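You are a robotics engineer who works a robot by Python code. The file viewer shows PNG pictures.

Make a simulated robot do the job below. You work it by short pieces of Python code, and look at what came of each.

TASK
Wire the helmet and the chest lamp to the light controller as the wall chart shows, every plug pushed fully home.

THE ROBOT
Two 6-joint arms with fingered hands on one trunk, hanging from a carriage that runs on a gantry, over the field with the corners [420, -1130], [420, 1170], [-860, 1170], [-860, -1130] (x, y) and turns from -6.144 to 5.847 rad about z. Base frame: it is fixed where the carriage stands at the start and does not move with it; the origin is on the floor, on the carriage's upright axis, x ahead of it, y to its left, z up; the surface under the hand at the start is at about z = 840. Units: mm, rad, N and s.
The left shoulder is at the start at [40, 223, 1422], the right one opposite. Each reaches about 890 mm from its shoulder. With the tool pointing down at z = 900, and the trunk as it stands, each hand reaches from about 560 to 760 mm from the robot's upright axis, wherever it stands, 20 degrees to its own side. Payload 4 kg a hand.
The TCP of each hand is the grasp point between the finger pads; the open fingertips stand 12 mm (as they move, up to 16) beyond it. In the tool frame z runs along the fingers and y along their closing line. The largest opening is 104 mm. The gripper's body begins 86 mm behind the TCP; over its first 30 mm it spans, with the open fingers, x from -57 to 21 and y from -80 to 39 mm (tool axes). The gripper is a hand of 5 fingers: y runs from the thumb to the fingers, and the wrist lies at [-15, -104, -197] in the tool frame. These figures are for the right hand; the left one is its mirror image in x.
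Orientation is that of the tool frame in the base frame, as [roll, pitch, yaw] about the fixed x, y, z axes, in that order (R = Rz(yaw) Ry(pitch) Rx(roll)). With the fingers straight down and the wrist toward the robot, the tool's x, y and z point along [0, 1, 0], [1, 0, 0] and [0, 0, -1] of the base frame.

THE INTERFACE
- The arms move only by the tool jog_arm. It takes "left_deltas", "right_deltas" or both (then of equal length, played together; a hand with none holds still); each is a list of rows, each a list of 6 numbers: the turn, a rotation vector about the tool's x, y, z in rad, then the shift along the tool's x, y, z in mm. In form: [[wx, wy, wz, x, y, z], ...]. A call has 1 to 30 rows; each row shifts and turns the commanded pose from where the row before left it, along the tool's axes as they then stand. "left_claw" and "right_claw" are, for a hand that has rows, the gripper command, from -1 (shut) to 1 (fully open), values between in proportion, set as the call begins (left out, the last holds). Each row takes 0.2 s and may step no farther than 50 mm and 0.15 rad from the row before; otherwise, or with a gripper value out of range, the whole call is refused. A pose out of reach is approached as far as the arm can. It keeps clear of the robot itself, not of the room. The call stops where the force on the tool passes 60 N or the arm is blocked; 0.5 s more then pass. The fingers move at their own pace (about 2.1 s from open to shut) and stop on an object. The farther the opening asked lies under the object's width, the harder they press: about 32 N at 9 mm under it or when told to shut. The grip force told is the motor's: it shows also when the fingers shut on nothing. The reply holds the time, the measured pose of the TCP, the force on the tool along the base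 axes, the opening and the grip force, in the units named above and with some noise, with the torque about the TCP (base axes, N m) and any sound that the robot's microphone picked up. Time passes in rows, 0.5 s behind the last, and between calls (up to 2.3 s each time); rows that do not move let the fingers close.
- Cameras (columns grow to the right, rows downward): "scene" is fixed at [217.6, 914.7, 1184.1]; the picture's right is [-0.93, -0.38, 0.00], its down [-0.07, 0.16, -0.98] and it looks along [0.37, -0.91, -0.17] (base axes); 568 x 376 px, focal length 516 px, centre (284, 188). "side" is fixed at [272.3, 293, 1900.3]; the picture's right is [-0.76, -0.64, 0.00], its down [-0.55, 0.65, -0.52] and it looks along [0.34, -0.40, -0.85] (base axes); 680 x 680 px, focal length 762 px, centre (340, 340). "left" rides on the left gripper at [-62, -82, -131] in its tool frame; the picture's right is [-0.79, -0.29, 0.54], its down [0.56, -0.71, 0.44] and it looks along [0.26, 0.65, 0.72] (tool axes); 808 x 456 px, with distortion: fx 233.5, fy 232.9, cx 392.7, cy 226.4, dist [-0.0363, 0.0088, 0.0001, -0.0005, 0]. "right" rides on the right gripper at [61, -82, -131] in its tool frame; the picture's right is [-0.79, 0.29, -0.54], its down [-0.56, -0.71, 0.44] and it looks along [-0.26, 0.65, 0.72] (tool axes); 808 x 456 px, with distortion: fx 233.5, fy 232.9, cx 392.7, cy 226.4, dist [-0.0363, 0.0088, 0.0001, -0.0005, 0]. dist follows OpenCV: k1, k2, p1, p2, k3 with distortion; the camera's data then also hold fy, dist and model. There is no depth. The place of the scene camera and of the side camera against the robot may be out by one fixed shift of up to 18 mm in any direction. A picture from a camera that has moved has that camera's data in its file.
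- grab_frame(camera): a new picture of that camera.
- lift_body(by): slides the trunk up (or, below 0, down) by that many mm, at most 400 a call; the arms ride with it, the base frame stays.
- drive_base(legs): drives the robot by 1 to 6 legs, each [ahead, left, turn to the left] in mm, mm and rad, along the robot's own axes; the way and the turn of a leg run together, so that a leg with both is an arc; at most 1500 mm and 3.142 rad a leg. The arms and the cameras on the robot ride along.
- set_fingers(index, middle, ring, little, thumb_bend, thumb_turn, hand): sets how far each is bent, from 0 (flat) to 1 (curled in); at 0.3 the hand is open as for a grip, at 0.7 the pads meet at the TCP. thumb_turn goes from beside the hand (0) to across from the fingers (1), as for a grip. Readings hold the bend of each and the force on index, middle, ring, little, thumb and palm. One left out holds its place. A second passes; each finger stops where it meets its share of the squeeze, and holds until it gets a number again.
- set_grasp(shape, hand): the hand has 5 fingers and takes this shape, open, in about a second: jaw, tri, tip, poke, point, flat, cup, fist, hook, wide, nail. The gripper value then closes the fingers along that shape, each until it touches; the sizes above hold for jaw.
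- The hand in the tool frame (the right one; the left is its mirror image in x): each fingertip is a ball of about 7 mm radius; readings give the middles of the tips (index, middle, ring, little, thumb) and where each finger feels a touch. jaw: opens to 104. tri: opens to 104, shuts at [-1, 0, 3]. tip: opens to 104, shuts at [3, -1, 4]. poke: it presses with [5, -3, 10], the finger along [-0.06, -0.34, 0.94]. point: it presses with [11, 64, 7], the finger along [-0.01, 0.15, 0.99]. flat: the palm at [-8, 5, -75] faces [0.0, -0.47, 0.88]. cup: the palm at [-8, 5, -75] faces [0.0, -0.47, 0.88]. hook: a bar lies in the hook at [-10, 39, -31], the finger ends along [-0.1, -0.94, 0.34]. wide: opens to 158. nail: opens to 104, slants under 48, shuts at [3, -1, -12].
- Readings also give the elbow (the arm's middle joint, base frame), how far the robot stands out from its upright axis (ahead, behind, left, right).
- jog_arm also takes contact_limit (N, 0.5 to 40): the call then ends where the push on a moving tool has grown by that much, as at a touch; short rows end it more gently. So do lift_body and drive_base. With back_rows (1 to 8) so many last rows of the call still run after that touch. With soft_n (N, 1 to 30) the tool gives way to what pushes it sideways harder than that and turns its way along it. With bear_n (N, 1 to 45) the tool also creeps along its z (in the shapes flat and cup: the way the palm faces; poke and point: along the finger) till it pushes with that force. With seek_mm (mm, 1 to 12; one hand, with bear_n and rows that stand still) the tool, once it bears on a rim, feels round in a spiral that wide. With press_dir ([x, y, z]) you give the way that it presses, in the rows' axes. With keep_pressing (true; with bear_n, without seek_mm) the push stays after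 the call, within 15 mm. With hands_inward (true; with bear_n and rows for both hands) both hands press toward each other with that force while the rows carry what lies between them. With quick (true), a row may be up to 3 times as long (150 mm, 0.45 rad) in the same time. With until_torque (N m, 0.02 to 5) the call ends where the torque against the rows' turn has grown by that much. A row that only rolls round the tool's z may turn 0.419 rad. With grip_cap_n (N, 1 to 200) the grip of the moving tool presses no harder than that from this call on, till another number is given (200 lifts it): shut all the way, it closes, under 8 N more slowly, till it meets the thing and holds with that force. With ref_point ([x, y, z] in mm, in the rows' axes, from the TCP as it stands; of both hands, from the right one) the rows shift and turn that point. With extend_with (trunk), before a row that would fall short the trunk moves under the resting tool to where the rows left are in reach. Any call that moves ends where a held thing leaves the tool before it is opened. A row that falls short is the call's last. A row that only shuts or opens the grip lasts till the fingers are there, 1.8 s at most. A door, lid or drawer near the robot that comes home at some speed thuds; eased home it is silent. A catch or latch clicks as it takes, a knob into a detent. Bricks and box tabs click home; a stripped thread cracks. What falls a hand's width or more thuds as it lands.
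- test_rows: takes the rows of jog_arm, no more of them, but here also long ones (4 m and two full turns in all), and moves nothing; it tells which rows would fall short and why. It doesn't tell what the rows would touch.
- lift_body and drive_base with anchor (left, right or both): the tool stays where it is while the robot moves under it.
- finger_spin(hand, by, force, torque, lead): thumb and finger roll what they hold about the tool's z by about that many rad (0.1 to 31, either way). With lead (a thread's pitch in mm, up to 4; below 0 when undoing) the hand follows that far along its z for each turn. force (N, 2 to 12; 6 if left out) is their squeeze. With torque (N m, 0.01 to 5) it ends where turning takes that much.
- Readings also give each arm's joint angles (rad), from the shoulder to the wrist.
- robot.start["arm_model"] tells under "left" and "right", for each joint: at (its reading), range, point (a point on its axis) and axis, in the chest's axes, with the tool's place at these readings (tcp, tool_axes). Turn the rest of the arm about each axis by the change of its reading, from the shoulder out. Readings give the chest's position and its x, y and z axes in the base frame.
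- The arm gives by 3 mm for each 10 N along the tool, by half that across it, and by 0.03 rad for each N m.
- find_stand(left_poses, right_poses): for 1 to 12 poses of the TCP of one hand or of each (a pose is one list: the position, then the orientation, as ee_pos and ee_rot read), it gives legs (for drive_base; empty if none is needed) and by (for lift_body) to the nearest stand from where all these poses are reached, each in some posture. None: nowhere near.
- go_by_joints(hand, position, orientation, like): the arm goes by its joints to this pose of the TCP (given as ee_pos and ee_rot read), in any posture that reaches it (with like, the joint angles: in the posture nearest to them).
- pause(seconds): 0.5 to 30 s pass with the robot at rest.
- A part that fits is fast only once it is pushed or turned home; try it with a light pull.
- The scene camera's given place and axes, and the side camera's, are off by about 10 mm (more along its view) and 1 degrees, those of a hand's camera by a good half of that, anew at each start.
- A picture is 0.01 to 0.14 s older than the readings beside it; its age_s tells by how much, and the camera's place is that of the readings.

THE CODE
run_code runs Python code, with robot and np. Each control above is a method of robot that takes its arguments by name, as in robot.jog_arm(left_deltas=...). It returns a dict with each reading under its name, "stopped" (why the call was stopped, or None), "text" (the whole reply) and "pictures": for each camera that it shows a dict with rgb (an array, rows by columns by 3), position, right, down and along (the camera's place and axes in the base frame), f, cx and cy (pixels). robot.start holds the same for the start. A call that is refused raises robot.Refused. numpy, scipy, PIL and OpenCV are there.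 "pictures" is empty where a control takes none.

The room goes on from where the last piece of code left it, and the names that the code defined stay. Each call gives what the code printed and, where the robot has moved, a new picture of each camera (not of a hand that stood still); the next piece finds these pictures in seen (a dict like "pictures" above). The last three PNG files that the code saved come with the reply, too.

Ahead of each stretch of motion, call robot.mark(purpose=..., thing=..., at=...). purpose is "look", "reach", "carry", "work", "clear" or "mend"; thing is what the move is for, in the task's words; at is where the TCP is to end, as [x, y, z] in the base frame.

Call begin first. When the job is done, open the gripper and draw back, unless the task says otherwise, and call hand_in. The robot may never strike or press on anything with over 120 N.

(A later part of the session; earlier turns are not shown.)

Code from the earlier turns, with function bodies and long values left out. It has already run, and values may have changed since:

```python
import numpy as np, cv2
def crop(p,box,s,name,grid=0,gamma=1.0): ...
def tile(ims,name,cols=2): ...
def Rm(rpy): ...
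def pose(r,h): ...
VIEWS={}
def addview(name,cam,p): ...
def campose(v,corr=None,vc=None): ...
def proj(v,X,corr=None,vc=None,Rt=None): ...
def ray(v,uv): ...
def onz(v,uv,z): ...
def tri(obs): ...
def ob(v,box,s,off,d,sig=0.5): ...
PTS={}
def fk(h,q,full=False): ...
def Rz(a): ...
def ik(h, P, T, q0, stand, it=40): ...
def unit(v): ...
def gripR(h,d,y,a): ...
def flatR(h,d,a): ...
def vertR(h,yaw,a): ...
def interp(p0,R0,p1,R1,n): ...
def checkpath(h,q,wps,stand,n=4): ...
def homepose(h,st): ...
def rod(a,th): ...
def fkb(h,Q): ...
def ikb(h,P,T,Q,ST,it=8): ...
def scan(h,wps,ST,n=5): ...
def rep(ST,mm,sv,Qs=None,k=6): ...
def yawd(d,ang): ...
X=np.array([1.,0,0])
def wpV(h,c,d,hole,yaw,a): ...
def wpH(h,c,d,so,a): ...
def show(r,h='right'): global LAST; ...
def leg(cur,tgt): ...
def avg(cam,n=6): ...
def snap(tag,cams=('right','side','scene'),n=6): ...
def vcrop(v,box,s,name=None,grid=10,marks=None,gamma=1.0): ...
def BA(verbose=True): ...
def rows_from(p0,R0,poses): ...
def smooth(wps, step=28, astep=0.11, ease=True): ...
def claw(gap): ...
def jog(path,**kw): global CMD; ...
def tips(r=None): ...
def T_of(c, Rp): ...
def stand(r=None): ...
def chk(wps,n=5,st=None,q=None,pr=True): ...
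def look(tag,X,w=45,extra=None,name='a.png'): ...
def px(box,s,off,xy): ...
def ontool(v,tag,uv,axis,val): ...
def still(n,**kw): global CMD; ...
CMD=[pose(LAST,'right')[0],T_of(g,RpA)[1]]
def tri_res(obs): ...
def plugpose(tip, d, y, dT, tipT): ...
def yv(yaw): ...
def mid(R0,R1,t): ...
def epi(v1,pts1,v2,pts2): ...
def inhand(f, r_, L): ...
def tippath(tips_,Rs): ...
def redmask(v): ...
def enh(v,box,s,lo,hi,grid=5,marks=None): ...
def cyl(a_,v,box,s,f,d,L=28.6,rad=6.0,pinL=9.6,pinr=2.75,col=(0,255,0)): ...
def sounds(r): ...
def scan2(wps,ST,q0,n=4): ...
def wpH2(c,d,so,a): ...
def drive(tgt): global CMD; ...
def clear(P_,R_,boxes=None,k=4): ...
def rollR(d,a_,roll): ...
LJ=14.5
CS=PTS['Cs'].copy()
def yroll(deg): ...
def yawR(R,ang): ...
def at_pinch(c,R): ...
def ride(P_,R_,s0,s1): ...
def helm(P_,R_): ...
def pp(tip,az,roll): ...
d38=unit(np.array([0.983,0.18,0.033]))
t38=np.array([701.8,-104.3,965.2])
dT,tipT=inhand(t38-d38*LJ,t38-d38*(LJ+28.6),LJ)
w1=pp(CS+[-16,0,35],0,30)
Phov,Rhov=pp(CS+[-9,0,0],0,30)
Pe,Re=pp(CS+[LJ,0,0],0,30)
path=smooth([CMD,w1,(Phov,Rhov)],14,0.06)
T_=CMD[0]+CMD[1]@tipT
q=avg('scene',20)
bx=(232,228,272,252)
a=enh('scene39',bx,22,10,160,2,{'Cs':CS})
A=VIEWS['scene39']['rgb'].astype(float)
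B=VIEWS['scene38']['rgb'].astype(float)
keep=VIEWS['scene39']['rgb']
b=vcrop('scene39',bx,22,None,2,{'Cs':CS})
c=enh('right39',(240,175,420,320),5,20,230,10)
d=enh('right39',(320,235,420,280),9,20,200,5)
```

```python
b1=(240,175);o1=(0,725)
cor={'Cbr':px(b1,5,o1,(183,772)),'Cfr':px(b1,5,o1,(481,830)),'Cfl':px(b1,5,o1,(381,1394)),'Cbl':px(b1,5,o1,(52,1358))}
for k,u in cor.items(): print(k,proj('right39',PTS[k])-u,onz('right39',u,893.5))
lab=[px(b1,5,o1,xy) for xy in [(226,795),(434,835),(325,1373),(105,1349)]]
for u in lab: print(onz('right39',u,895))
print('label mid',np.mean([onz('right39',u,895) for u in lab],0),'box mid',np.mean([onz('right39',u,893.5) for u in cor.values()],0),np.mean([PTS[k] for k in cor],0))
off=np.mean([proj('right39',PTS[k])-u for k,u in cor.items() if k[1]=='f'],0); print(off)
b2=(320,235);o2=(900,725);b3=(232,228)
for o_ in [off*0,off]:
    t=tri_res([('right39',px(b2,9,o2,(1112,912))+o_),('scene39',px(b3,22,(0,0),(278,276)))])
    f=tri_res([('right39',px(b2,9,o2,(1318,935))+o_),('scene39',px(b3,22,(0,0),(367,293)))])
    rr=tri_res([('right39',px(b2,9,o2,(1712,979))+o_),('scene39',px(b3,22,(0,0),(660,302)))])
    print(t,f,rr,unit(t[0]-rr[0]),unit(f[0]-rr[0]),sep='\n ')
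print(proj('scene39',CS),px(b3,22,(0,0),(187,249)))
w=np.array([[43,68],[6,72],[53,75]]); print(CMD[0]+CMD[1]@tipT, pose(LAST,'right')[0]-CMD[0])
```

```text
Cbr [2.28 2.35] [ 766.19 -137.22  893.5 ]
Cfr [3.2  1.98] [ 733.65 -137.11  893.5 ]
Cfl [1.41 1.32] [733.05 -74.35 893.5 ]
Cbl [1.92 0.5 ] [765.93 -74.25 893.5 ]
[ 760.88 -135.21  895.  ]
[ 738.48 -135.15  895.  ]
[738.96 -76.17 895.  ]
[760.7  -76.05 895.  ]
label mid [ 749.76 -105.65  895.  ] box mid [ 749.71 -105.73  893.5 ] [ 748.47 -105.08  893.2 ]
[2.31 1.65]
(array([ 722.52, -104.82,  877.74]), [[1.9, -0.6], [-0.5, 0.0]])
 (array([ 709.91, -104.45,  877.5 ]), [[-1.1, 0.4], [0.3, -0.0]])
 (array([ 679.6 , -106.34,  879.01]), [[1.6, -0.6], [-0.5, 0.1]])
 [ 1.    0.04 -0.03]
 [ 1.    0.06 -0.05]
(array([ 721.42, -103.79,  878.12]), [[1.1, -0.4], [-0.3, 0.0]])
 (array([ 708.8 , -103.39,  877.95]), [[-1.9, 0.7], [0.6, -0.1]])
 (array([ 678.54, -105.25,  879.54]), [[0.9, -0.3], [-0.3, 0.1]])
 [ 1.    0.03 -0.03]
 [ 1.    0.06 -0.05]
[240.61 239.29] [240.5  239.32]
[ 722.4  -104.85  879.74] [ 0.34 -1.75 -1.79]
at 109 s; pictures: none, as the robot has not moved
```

```python
d39=unit(np.array([1,0.035,-0.02])); t39=np.array([721.6,-103.85,878.05])
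dT,tipT=inhand(t39-d39*LJ,t39-d39*(LJ+28.6),LJ); print(dT,tipT)
g=pp(CS+[-3,0,0],0,30); Pe,Re=pp(CS+[LJ,0,0],0,30); print(clear(Pe,Re))
r=jog(smooth([CMD,g],3,0.02))
snap(40,n=14); T_=CMD[0]+CMD[1]@tipT
bx=(232,228,272,252)
a=enh('scene40',bx,22,10,160,2)
c=enh('right40',(250,175,430,320),5,20,230,10)
d=enh('right40',(320,235,420,280),9,20,200,5)
tile([a,d,c],'a.png')
A=VIEWS['scene40']['rgb'].astype(float)
for y in range(235,246): print(y,A[y,238:253].mean(1).round().astype(int))
```

```text
[ 0.89 -0.3   0.34] [ 30.77 -10.15   0.56]
[(8.3, 'tI', 'cbox'), (17.7, 'iD', 'cbox'), (21.4, 'iD', 'cbase'), (22.8, 'cam', 'plateL')]
stopped: None t 110.5
  right_ee_pos [697.5, -101.3, 869.7]
  right_ee_rot [-2.626, -0.173, -0.442]
  right_wrist_force [-0.3, 0.1, -0.5]
  right_wrist_torque [0.03, 0.01, -0.02]
  right_finger_gap 7.8
  right_finger_force 3.7
  right_shape nail
  right_bend [0.75, 0.98, 1.0, 1.0, 0.5, 1.0]
  right_finger forces [2.8, 0.0, 0.0, 0.0, 2.8, 0.0]
  right_fingertips [[7.0, 7.4, -12.8], [-10.6, -4.0, -54.9], [-27.2, -6.6, -63.4], [-42.0, -8.1, -68.2], [-0.2, -14.3, -14.0]]
  right_touch [[5.5, 2.2, -12.6], None, None, None, [1.7, -8.4, -11.4]]
  right_joint angles [0.49, -0.042, 0.0, 0.986, -0.253, -1.443, 2.372]
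  right_elbow [336.0, -126.3, 1134.9]
  right joints allow a turn about the tool's z of [0.873, -1.92]
  robot x, y, heading [56.2, 8.0, 0.303]
  chest position [57.9, 7.5, 1421.5]
  err vs goal [-0.28 -0.73 -0.33] [ 8.94 -2.15 -1.25] mrad
235 [71 71 70 71 71 77 16 13 12 16 20 19 19 19 12]
236 [79 76 76 73 67 63 75 82 38 11 13 18 18 14  9]
237 [76 78 72 71 67 70 68 72 71 75 34 14 10  8 53]
238 [74 82 40 70 70 68 66 73 66 11 90 60 52 67 61]
239 [75 84  5 67 61 61 59 55 23  6 63 77 52 52 55]
240 [73 79 53 80 76 70 70 84 27 10 12 29 59 52 57]
241 [71 73 69 69 66 65 65 74 48 13 14 20 39 25 52]
242 [72 69 66 67 62 64 62 66 64 38 31 27 32 34 50]
243 [75 75 73 69 65 65 63 66 56 43 36 26 22 13 14]
244 [76 74 70 65 66 66 63 65 56 42 48 57 66 66 66]
245 [71 69 69 68 64 65 66 67 60 49 53 53 59 59 57]
at 110 s; pictures: scene, right, side, a.png
```

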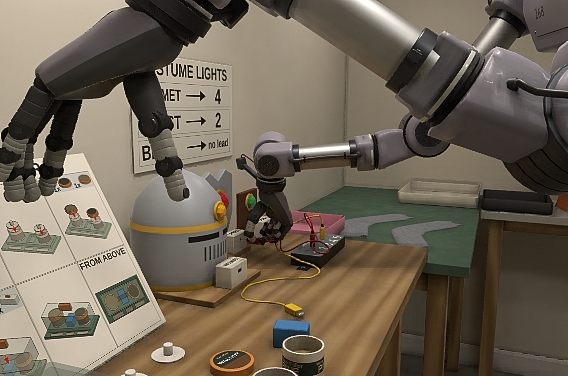

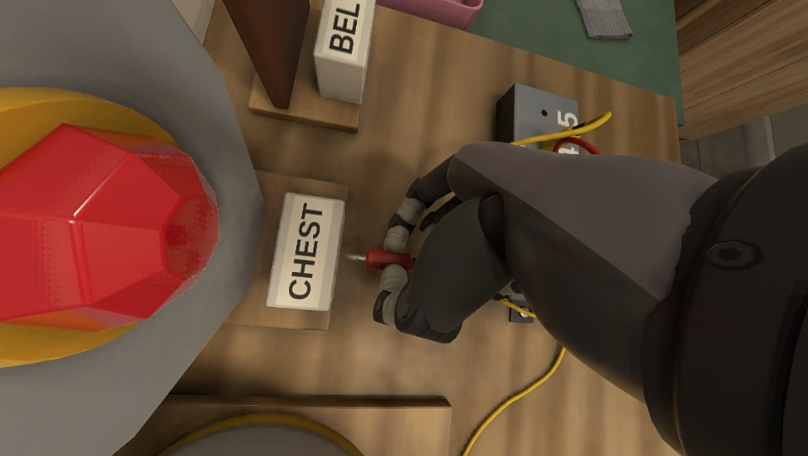

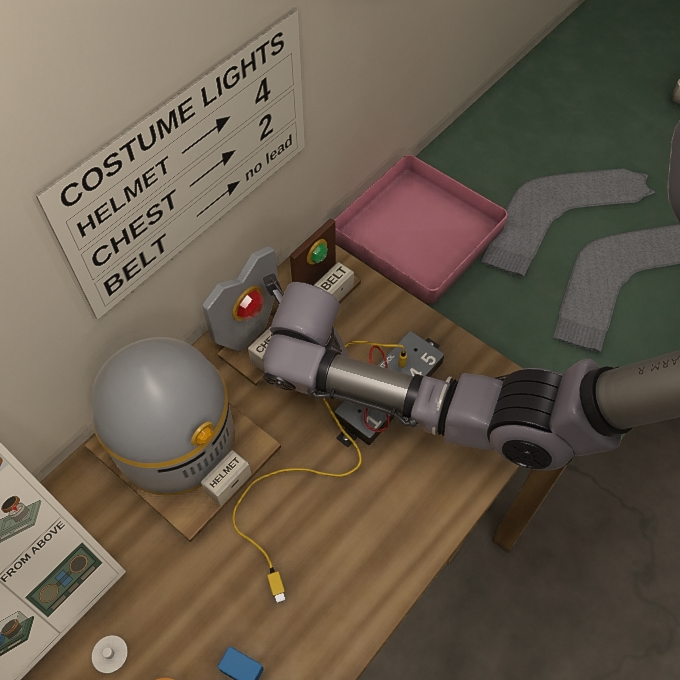

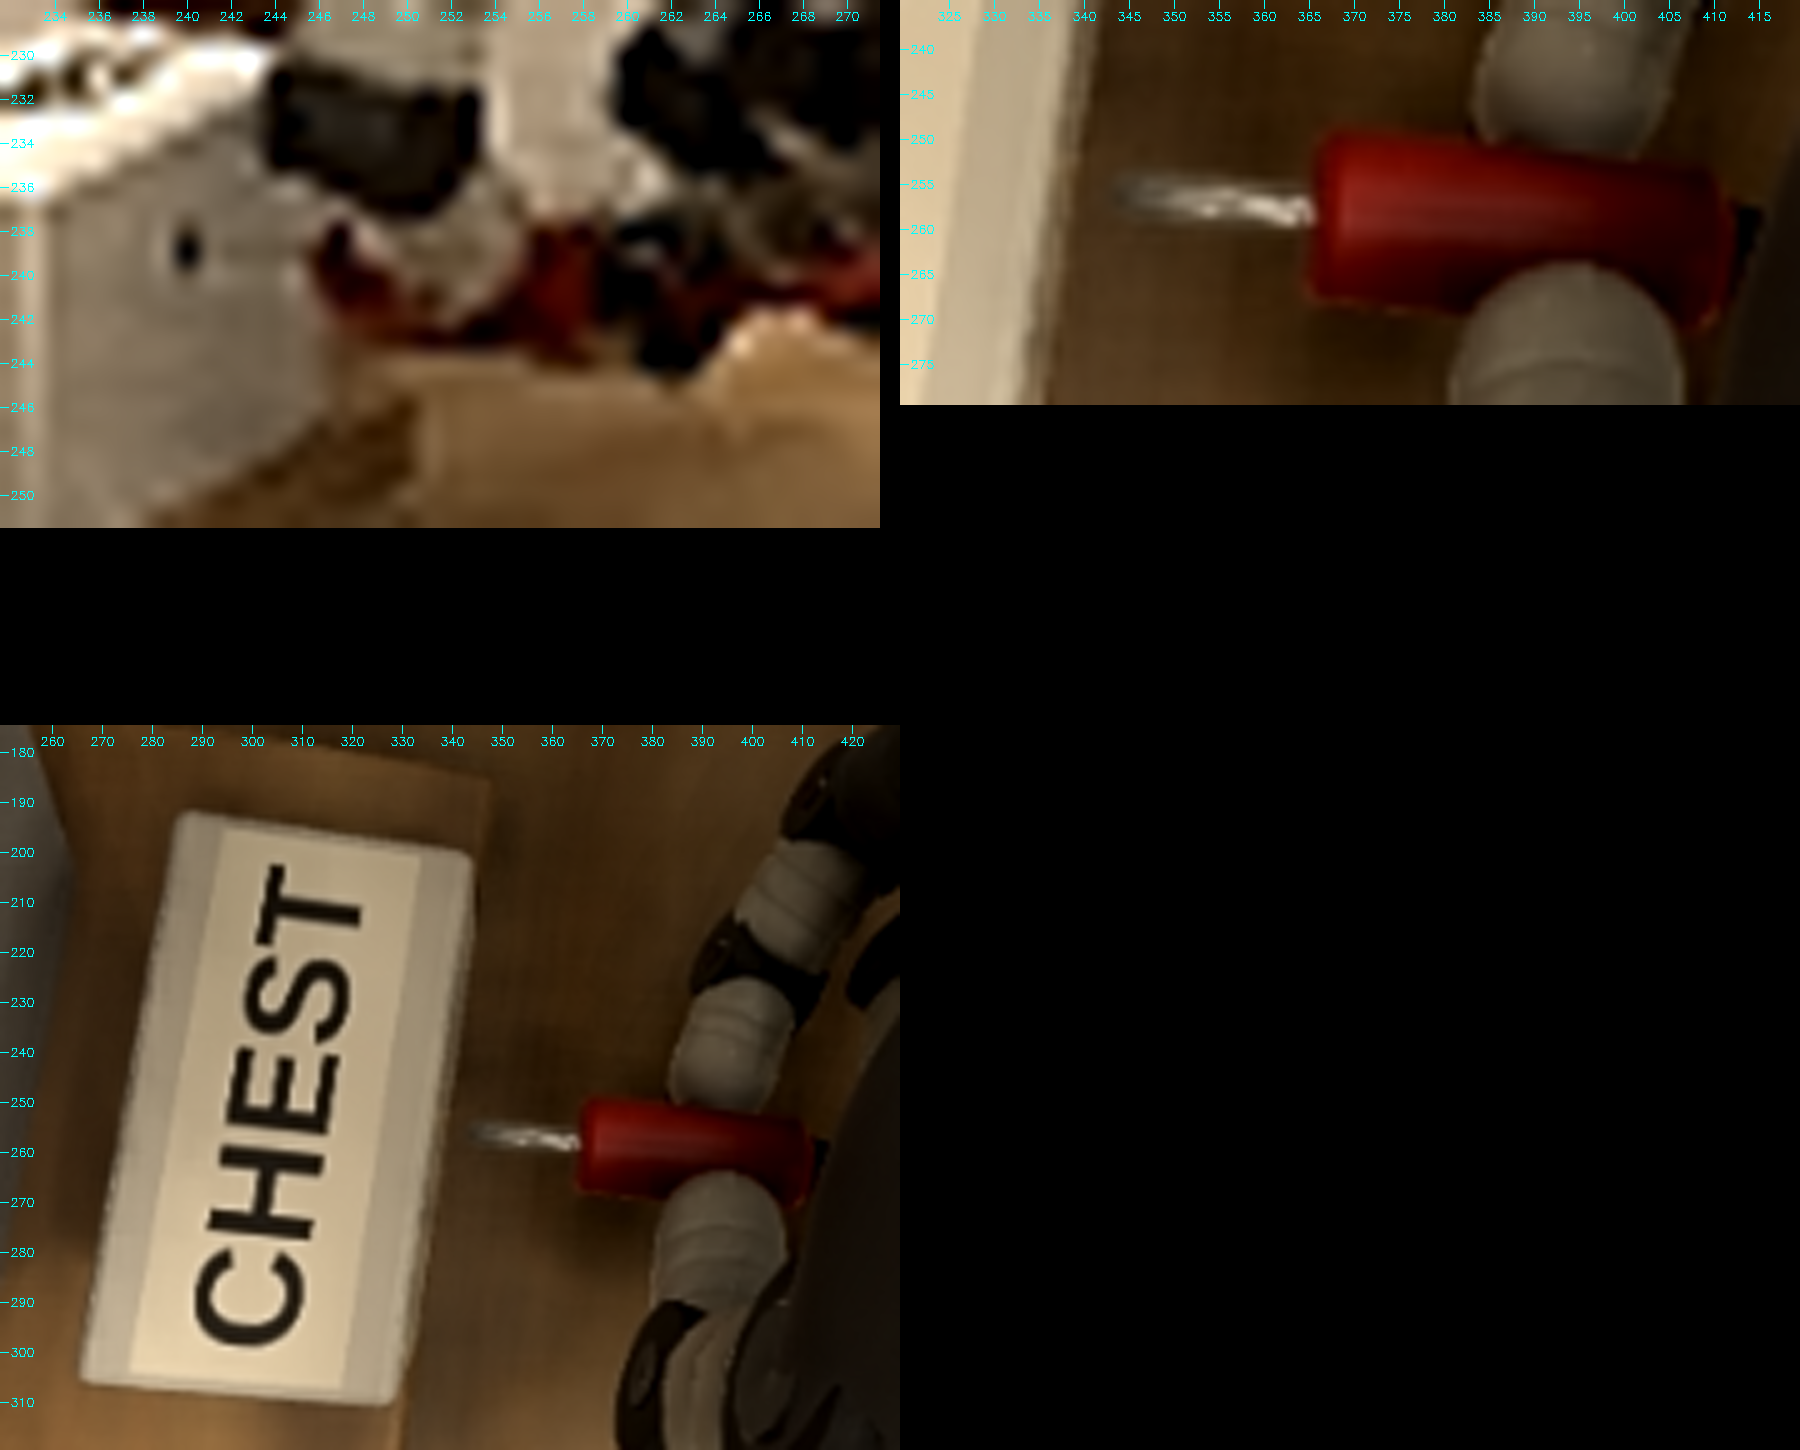

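```python
b1=(250,175);o1=(0,725)
cor={'Cbr':px(b1,5,o1,(180,809)),'Cfr':px(b1,5,o1,(473,852)),'Cfl':px(b1,5,o1,(396,1407)),'Cbl':px(b1,5,o1,(79,1382))}
lab=[px(b1,5,o1,xy) for xy in [(223,828),(422,857),(341,1388),(128,1372)]]
lm=np.mean([onz('right40',u,895) for u in lab],0); bm=np.mean([onz('right40',u,893.5) for u in cor.values()],0); print(lm,bm,[onz('right40',u,893.5) for u in cor.values()])
o2=(900,0)
for z in [878.7,879.7,880.7]:
    t=onz('right40',px(b2,9,o2,(1112,193)),z); f=onz('right40',px(b2,9,o2,(1322,214)),z); rr=onz('right40',px(b2,9,o2,(1712,252)),z)
    print(z,t,f,rr,unit(t-rr))
for nm,Xp in [('tip',CS-3*X),('front',CS-17.5*X),('rear',CS-46*X)]: print(nm,(proj('scene40',Xp)-np.array(b3))*22)
print(campose('right40')[1])
```

```text
[ 750.49 -105.46  895.  ] [ 750.2  -105.46  893.5 ] [array([ 766.81, -136.96,  893.5 ]), array([ 733.88, -137.1 ,  893.5 ]), array([733.58, -73.89, 893.5 ]), array([766.51, -73.89, 893.5 ])]
878.7 [ 730.16 -104.61  878.7 ] [ 715.37 -104.8   878.7 ] [ 686.52 -105.19  878.7 ] [1.   0.01 0.  ]
879.7 [ 730.15 -104.61  879.7 ] [ 715.45 -104.79  879.7 ] [ 686.79 -105.19  879.7 ] [1.   0.01 0.  ]
880.7 [ 730.13 -104.61  880.7 ] [ 715.53 -104.79  880.7 ] [ 687.06 -105.18  880.7 ] [1.   0.01 0.  ]
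tip [215.38 251.41]
front [341.09 266.14]
rear [591.6  295.51]
[ 728.03 -104.45 1030.19]
at 110 s; pictures: none, as the robot has not moved
```

```python
robot.mark(purpose='work',thing='jack plug of the red lead into the chest lamp socket',at=Pe.tolist())
P0=CMD[0].copy(); R0=CMD[1]
path=[(P0+np.array([0.6,-0.85,0]),R0)]+[(P0+np.array([0.6+1.0*k,-0.85,0]),R0) for k in range(1,13)]
pm0=pose(LAST,'right')[0]
r=jog(path,contact_limit=3); print(sounds(r), pose(r,'right')[0]-pm0)
snap(41,n=8)
a=enh('scene41',bx,22,10,160,2)
d=enh('right41',(320,235,420,280),9,20,200,5)
tile([a,d],'a.png')
```

```text
stopped: stopped in row 12 (right hand): the force on the tool changed by as much as was asked; the commanded pose now lies on the row's line, as far along as the tool got t 113.4
  right_ee_pos [705.3, -102.3, 868.5]
  right_ee_rot [-2.626, -0.173, -0.446]
  right_wrist_force [-2.6, -0.2, 0.1]
  right_wrist_torque [0.0, 0.05, 0.01]
  right_finger_gap 5.8
  right_finger_force 7.9
  right_shape nail
  right_bend [0.75, 1.0, 1.0, 1.0, 0.5, 1.0]
  right_finger forces [7.2, 0.0, 0.0, 0.0, 6.9, 0.0]
  right_fingertips [[7.5, 7.4, -12.2], [-10.5, -3.2, -59.6], [-27.3, -5.4, -66.2], [-42.8, -6.9, -69.7], [0.3, -12.9, -14.7]]
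  right_touch [[4.9, 2.4, -11.6], None, None, None, [0.4, -8.0, -12.4]]
  right_joint angles [0.52, -0.035, 0.0, 0.937, -0.246, -1.424, 2.374]
  right_elbow [346.6, -126.3, 1138.3]
  right joints allow a turn about the tool's z of [1.047, -1.745]
  robot x, y, heading [56.2, 8.0, 0.303]
  chest position [57.7, 7.5, 1421.5]
  stopped in row 12 (right hand) the force on the tool changed by as much as was asked; the commanded pose now lies on the row's line, as far along as the tool got
  err vs goal [-5.08 -0.88 -1.53] [ 8.93 -2.17 -5.25] mrad
["stopped in row 12 (right hand): the force on the tool changed by as much as was asked; the commanded pose now lies on the row's line, as far along as the tool got"]
None [ 7.8 -1.  -1.2]
at 113 s; pictures: scene, right, side, a.png
```

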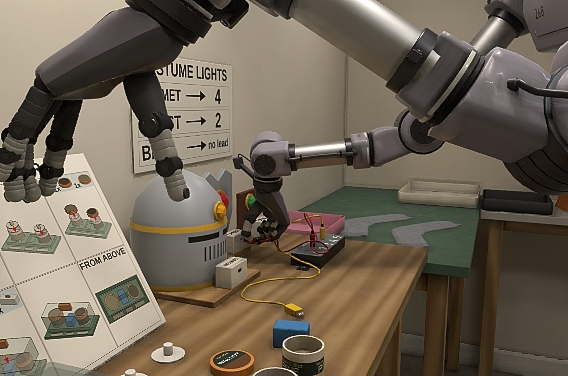

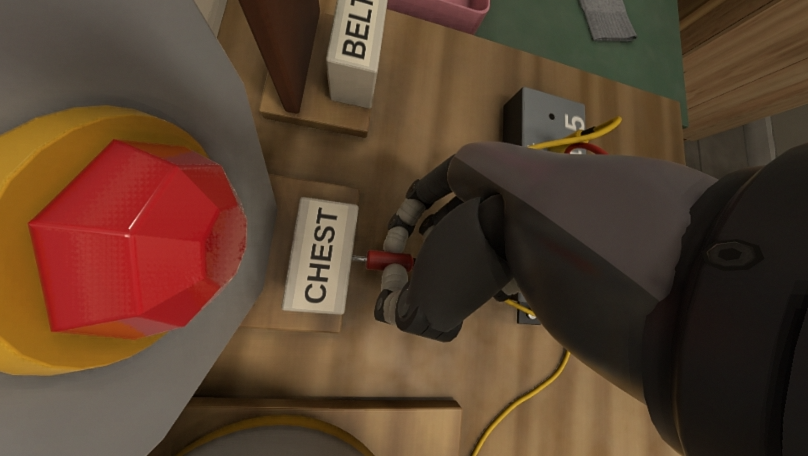

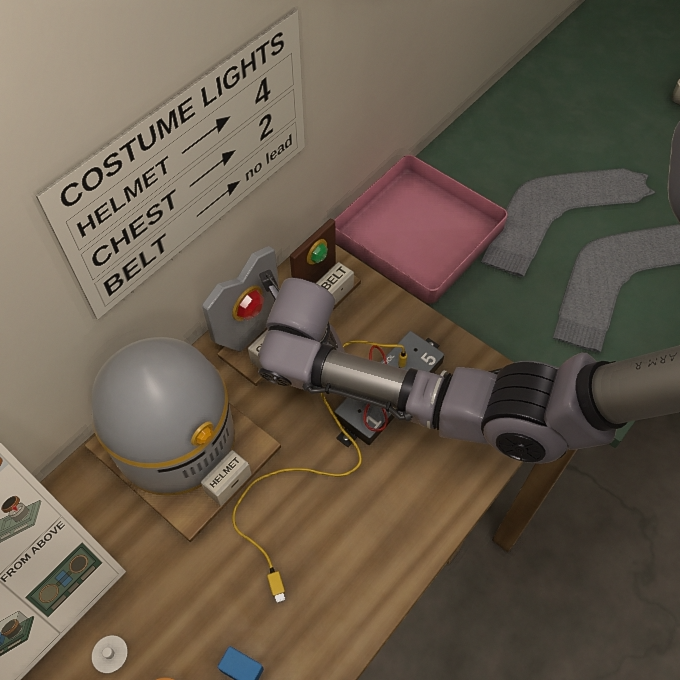

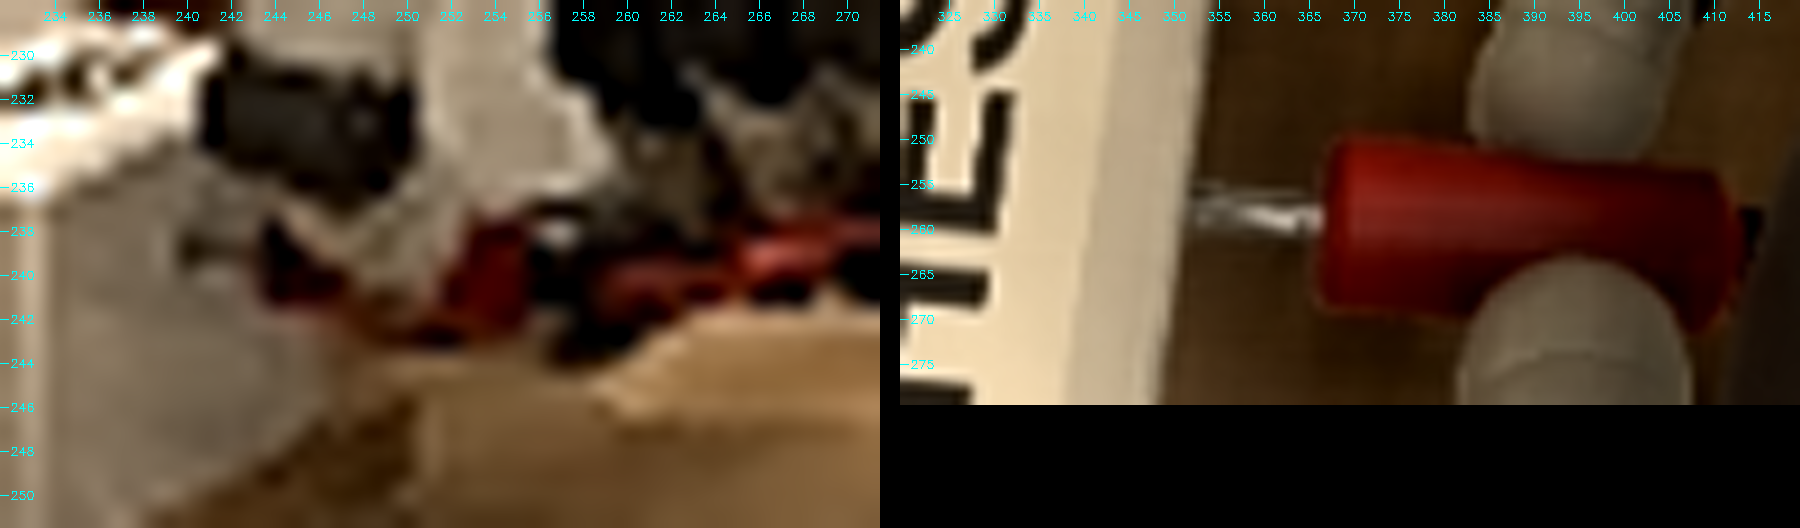

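```python
P0=CMD[0].copy(); R0=CMD[1]
path=[(P0,R0)]*2+[(P0+X*0.75*k,R0) for k in range(1,23)]
pm1=pose(LAST,'right')[0]
r=jog(path,contact_limit=13,right_claw=-1,grip_cap_n=15); print(sounds(r), pose(r,'right')[0]-pm1)
snap(42,n=6)
a=enh('scene42',bx,22,10,160,2)
d=enh('right42',(330,235,430,280),9,20,200,5)
tile([a,d],'a.png')
```

```text
stopped: stopped in row 21 (right hand): the force on the tool changed by as much as was asked; the commanded pose now lies on the row's line, as far along as the tool got t 118.1
  right_ee_pos [712.5, -103.5, 868.9]
  right_ee_rot [-2.628, -0.168, -0.449]
  right_wrist_force [-6.5, 0.5, 1.7]
  right_wrist_torque [0.01, -0.07, -0.06]
  right_finger_gap 4.3
  right_finger_force 15.5
  right_shape nail
  right_bend [0.75, 1.0, 1.0, 1.0, 0.5, 1.0]
  right_finger forces [15.4, 0.0, 0.1, 0.0, 15.1, 0.0]
  right_fingertips [[7.5, 7.4, -12.2], [-10.5, -3.2, -59.6], [-27.3, -5.4, -66.2], [-42.8, -6.9, -69.7], [-3.3, -11.2, -13.8]]
  right_touch [[4.5, 2.8, -9.4], None, None, None, [-1.6, -6.0, -12.2]]
  right_joint angles [0.557, -0.028, 0.0, 0.876, -0.239, -1.405, 2.379]
  right_elbow [359.7, -125.0, 1146.3]
  right joints allow a turn about the tool's z of [0.698, -1.745]
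  robot x, y, heading [56.3, 8.0, 0.303]
  chest position [57.4, 8.0, 1421.7]
  stopped in row 21 (right hand) the force on the tool changed by as much as was asked; the commanded pose now lies on the row's line, as far along as the tool got
  err vs goal [-9.3 -1.2  0.4] [ 0.39  5.36 -3.34] mrad
["stopped in row 21 (right hand): the force on the tool changed by as much as was asked; the commanded pose now lies on the row's line, as far along as the tool got"]
None [ 7.2 -1.2  0.4]
at 118 s; pictures: scene, right, side, a.png
```

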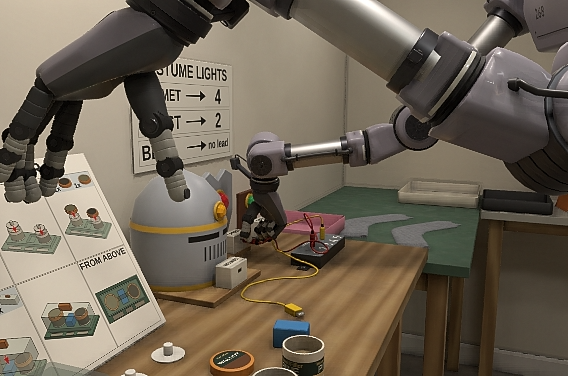

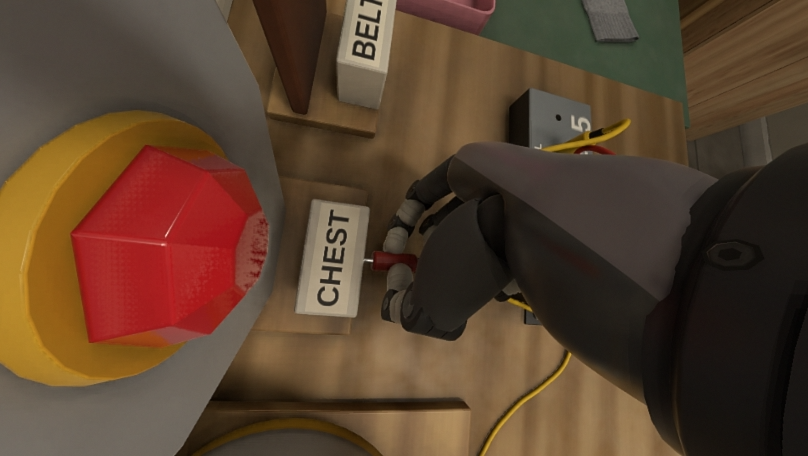

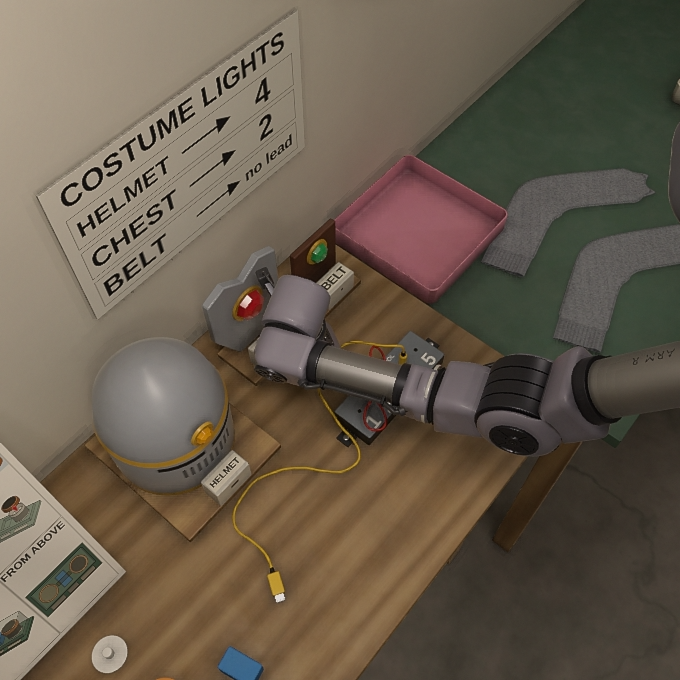

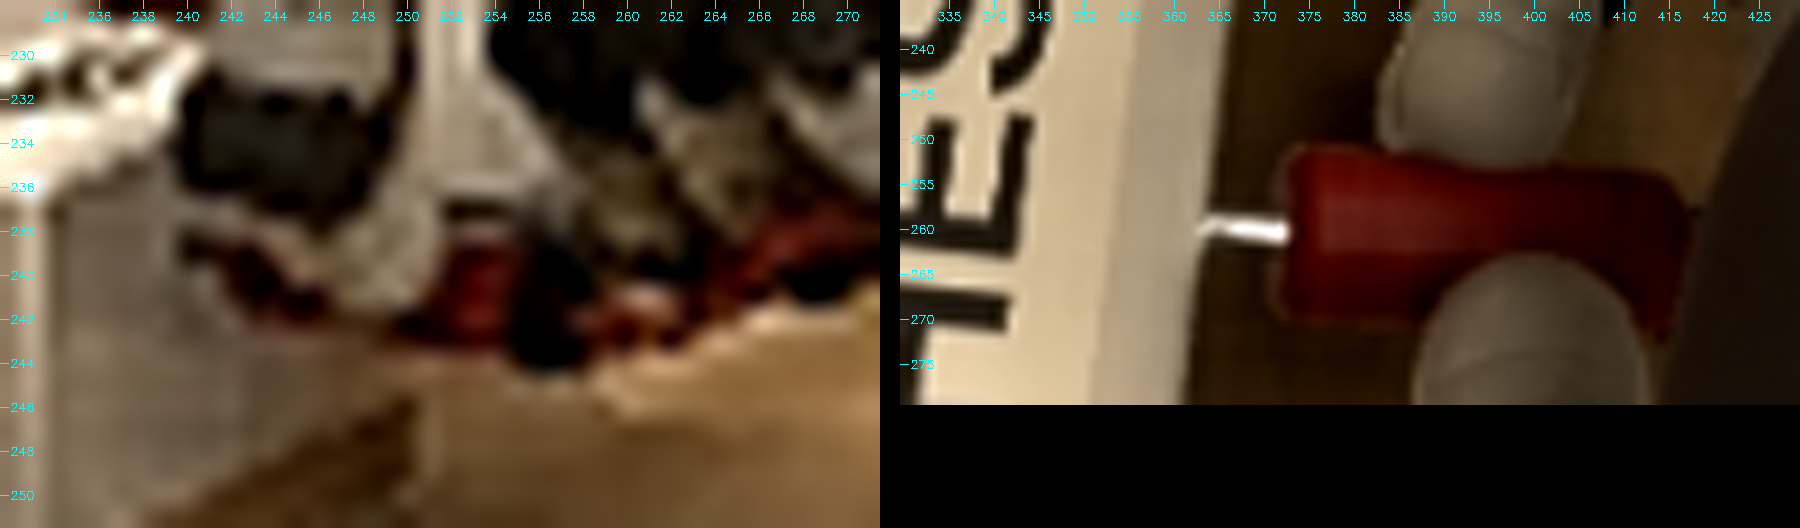

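```python
P0=CMD[0].copy(); R0=CMD[1]
path=[(P0+X*0.75*k,R0) for k in range(1,8)]; path+= [path[-1]]*4
pm2=pose(LAST,'right')[0]
r=jog(path,contact_limit=16); print(sounds(r), pose(r,'right')[0]-pm2)
print(r['text'][:900])
snap(43,n=6)
a=enh('scene43',bx,22,10,160,2)
d=enh('right43',(330,235,430,280),9,20,200,5)
tile([a,d],'a.png')
```

```text
stopped: None t 120.5
  right_ee_pos [714.3, -104.2, 868.0]
  right_ee_rot [-2.631, -0.172, -0.44]
  right_wrist_force [-14.5, -0.2, 2.7]
  right_mean force [-14.88, -0.59, 3.31]
  right_wrist_torque [-0.02, -0.16, -0.12]
  right_finger_gap 4.7
  right_finger_force 15.0
  right_shape nail
  right_bend [0.75, 1.0, 1.0, 1.0, 0.5, 1.0]
  right_finger forces [14.7, 0.1, 0.0, 0.1, 16.3, 0.0]
  right_fingertips [[7.5, 7.4, -12.2], [-10.5, -3.2, -59.6], [-27.3, -5.4, -66.2], [-42.8, -6.9, -69.7], [-3.5, -11.0, -13.7]]
  right_touch [[4.8, 3.1, -10.3], None, None, None, [-2.2, -6.1, -13.4]]
  right_joint angles [0.565, -0.028, 0.0, 0.857, -0.244, -1.395, 2.377]
  right_elbow [360.3, -123.7, 1149.3]
  right joints allow a turn about the tool's z of [0.698, -1.745]
  robot x, y, heading [56.2, 8.0, 0.303]
  chest position [56.4, 8.8, 1421.9]
  err vs goal [-3.45 -0.7  -0.9 ] [-4.39 -2.34  8.49] mrad
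[]
None [ 1.8 -0.7 -0.9]
time_s: 120.5
left_ee_pos: [497.8, 587.7, 1115.6]
left_ee_rot: [-3.14, 0.001, 1.869]
left_wrist_force: [-0.7, -0.6, 0.2]
left_mean force: [0.07, -0.01, 0.15]
left_wrist_torque: [0.01, -0.02, -0.02]
left_finger_gap: 103.8
left_finger_force: 0.1
left_shape: jaw
left_bend: [0.3, 0.3, 0.3, 0.3, 0.3, 0.98]
left_finger forces: [0.0, 0.1, 0.0, 0.0, 0.1, 0.0]
left_fingertips: [[-10.8, 57.7, 2.5], [9.6, 59.3, 3.7], [30.9, 58.8, 0.4], [54.7, 54.8, -17.3], [-0.1, -59.1, 1.4]]
left_joint angles: [0.494, 0.464, 0.0, 1.667, 0.459, -1.504, 0.044]
left_elbow: [147.5, 428.8, 1163.3]
right_ee_pos: [714.3, -104.2, 868.0]
right_ee_rot: [-2.631, -0.172, -0.44]
right_wrist_force: [-14.5, -0.2, 2.7]
right_mean force: [-14.88, -0.59, 3.31]
right_wrist_torque: [-0.02, -0.16, -0.12]
right_finger_gap: 4.7
right_finger_force: 15.0
right_shape: nail
right_bend: [0.75, 1.0, 1.0, 1.0, 0.5, 1.0]
right_finger forces: [1
at 120 s; pictures: scene, side, a.png
```

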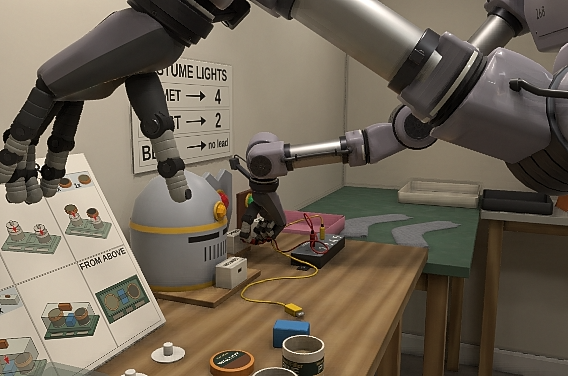

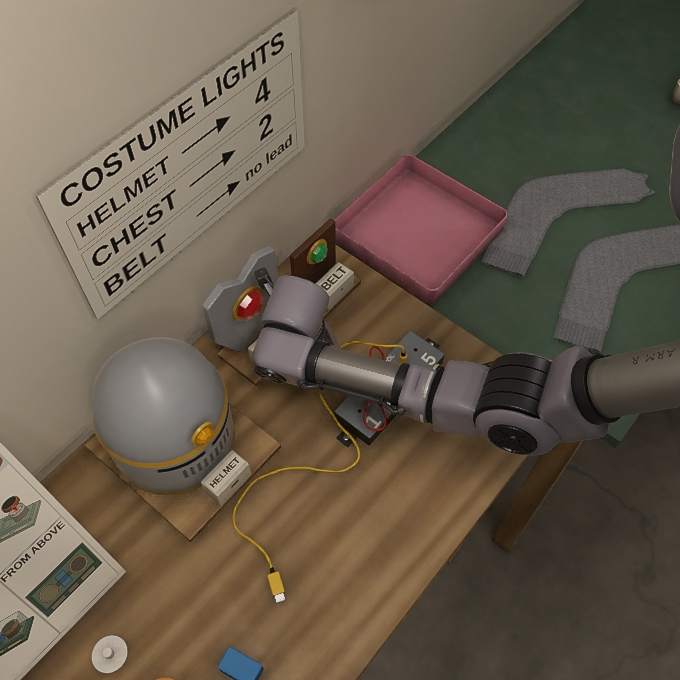

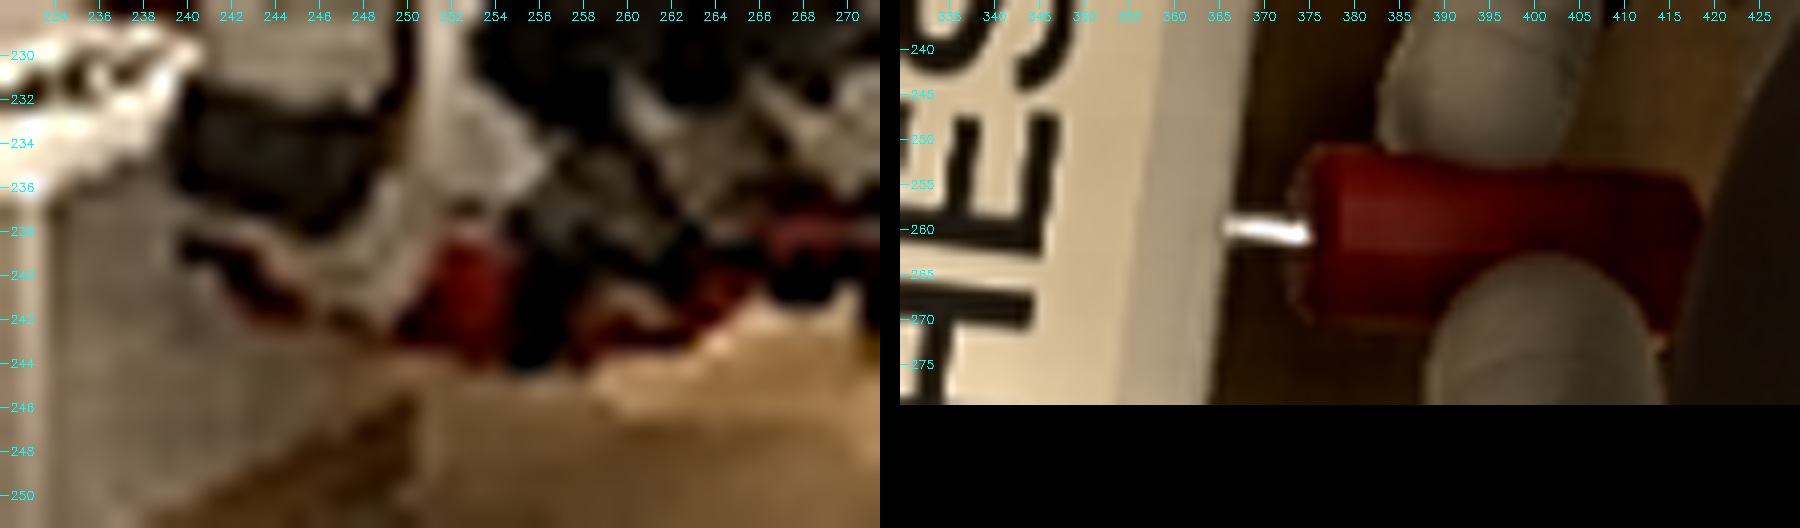

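```python
P0=CMD[0].copy(); R0=CMD[1]
dl=np.array([0,0.8,2.3])
path=[(P0+dl*k/3,R0) for k in (1,2,3)]+[(P0+dl+X*0.6*k,R0) for k in range(1,4)]; path+= [path[-1]]*4
pm3=pose(LAST,'right')[0]
r=jog(path,contact_limit=8); print(sounds(r), pose(r,'right')[0]-pm3)
snap(44,n=6)
a=enh('scene44',bx,22,10,160,2)
d=enh('right44',(330,235,430,280),9,20,200,5)
tile([a,d],'a.png')
```

```text
stopped: None t 122.7
  right_ee_pos [714.8, -103.1, 869.6]
  right_ee_rot [-2.633, -0.172, -0.443]
  right_wrist_force [-12.4, -0.4, 1.0]
  right_mean force [-12.62, -1.48, -0.1]
  right_wrist_torque [0.0, -0.09, -0.12]
  right_finger_gap 4.2
  right_finger_force 14.7
  right_shape nail
  right_bend [0.75, 1.0, 1.0, 1.0, 0.5, 1.0]
  right_finger forces [16.4, 0.1, 0.1, 0.0, 14.6, 0.1]
  right_fingertips [[7.5, 7.4, -12.2], [-10.5, -3.2, -59.6], [-27.3, -5.4, -66.2], [-42.8, -6.9, -69.7], [-3.5, -11.0, -13.7]]
  right_touch [[4.4, 4.4, -9.7], None, None, None, [-1.8, -6.2, -11.8]]
  right_joint angles [0.572, -0.03, 0.0, 0.852, -0.244, -1.396, 2.377]
  right_elbow [360.5, -119.5, 1149.6]
  right joints allow a turn about the tool's z of [0.698, -1.745]
  robot x, y, heading [56.2, 8.0, 0.303]
  chest position [56.4, 8.7, 1421.9]
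  err vs goal [-4.75 -0.4  -1.6 ] [-6.17 -1.48  5.15] mrad
[]
None [0.5 1.1 1.6]
at 123 s; pictures: scene, side, a.png
```

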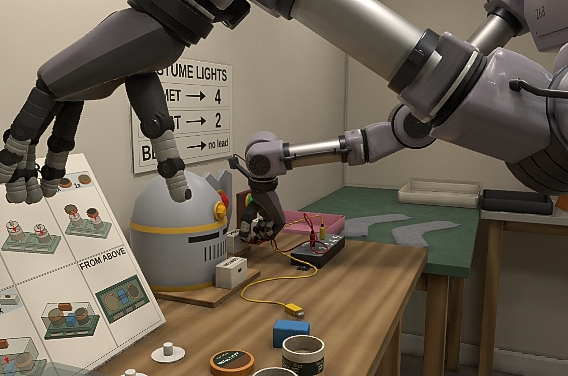

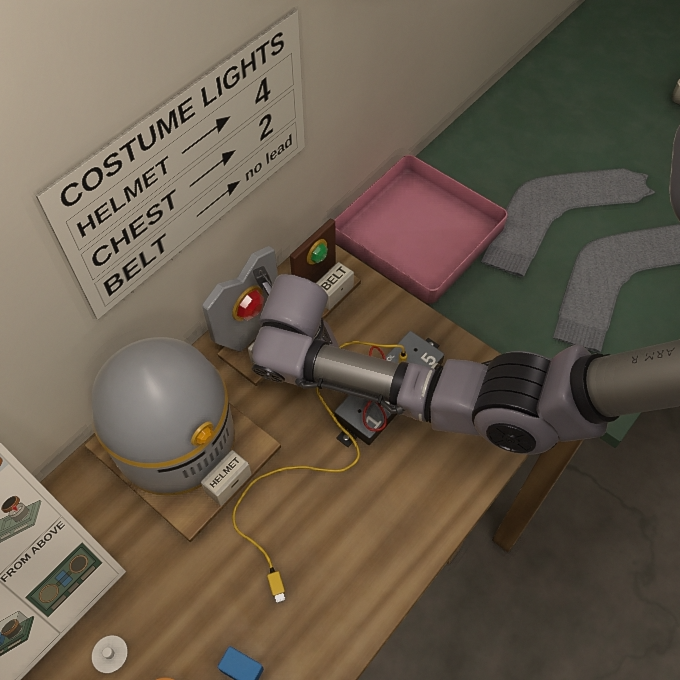

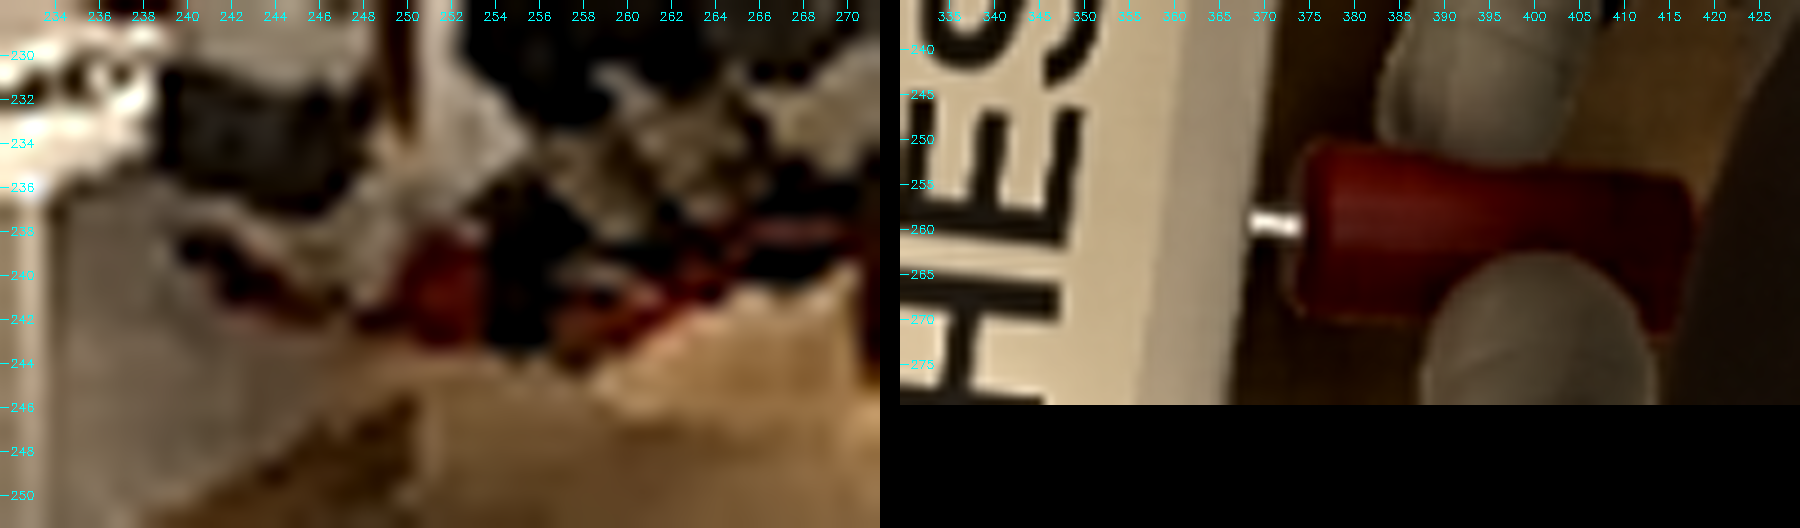

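```python
P0=CMD[0].copy(); R0=CMD[1]
path=[(P0+np.array([0.7,0.05,0.05])*k,R0) for k in range(1,9)]; path+= [path[-1]]*4
pm3=pose(LAST,'right')[0]
r=jog(path,contact_limit=8); print(sounds(r), pose(r,'right')[0]-pm3)
snap(45,n=6)
a=enh('scene45',bx,22,10,160,2)
d=enh('right45',(330,235,430,280),9,20,200,5)
tile([a,d],'a.png')
```

```text
stopped: None t 125.2
  right_ee_pos [720.3, -101.5, 869.9]
  right_ee_rot [-2.633, -0.172, -0.443]
  right_wrist_force [-13.1, -2.3, 1.0]
  right_mean force [-13.16, -2.66, 0.63]
  right_wrist_torque [0.03, -0.11, -0.14]
  right_finger_gap 4.3
  right_finger_force 15.3
  right_shape nail
  right_bend [0.75, 1.0, 1.0, 1.0, 0.5, 1.0]
  right_finger forces [17.9, 0.0, 0.0, 0.1, 15.1, 0.0]
  right_fingertips [[7.5, 7.4, -12.2], [-10.5, -3.2, -59.6], [-27.3, -5.4, -66.2], [-42.8, -6.9, -69.7], [-3.5, -10.3, -14.0]]
  right_touch [[3.7, 4.2, -9.0], None, None, None, [-3.9, -6.4, -11.6]]
  right_joint angles [0.597, -0.026, 0.0, 0.81, -0.244, -1.381, 2.382]
  right_elbow [368.2, -121.6, 1154.7]
  right joints allow a turn about the tool's z of [0.524, -1.745]
  robot x, y, heading [56.2, 8.0, 0.303]
  chest position [56.4, 8.6, 1421.9]
  heard snap
  err vs goal [-4.85  0.8  -1.7 ] [-6.17 -1.48  5.15] mrad
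['heard: snap']
None [5.5 1.6 0.3]
at 125 s; pictures: scene, right, side, a.png
```

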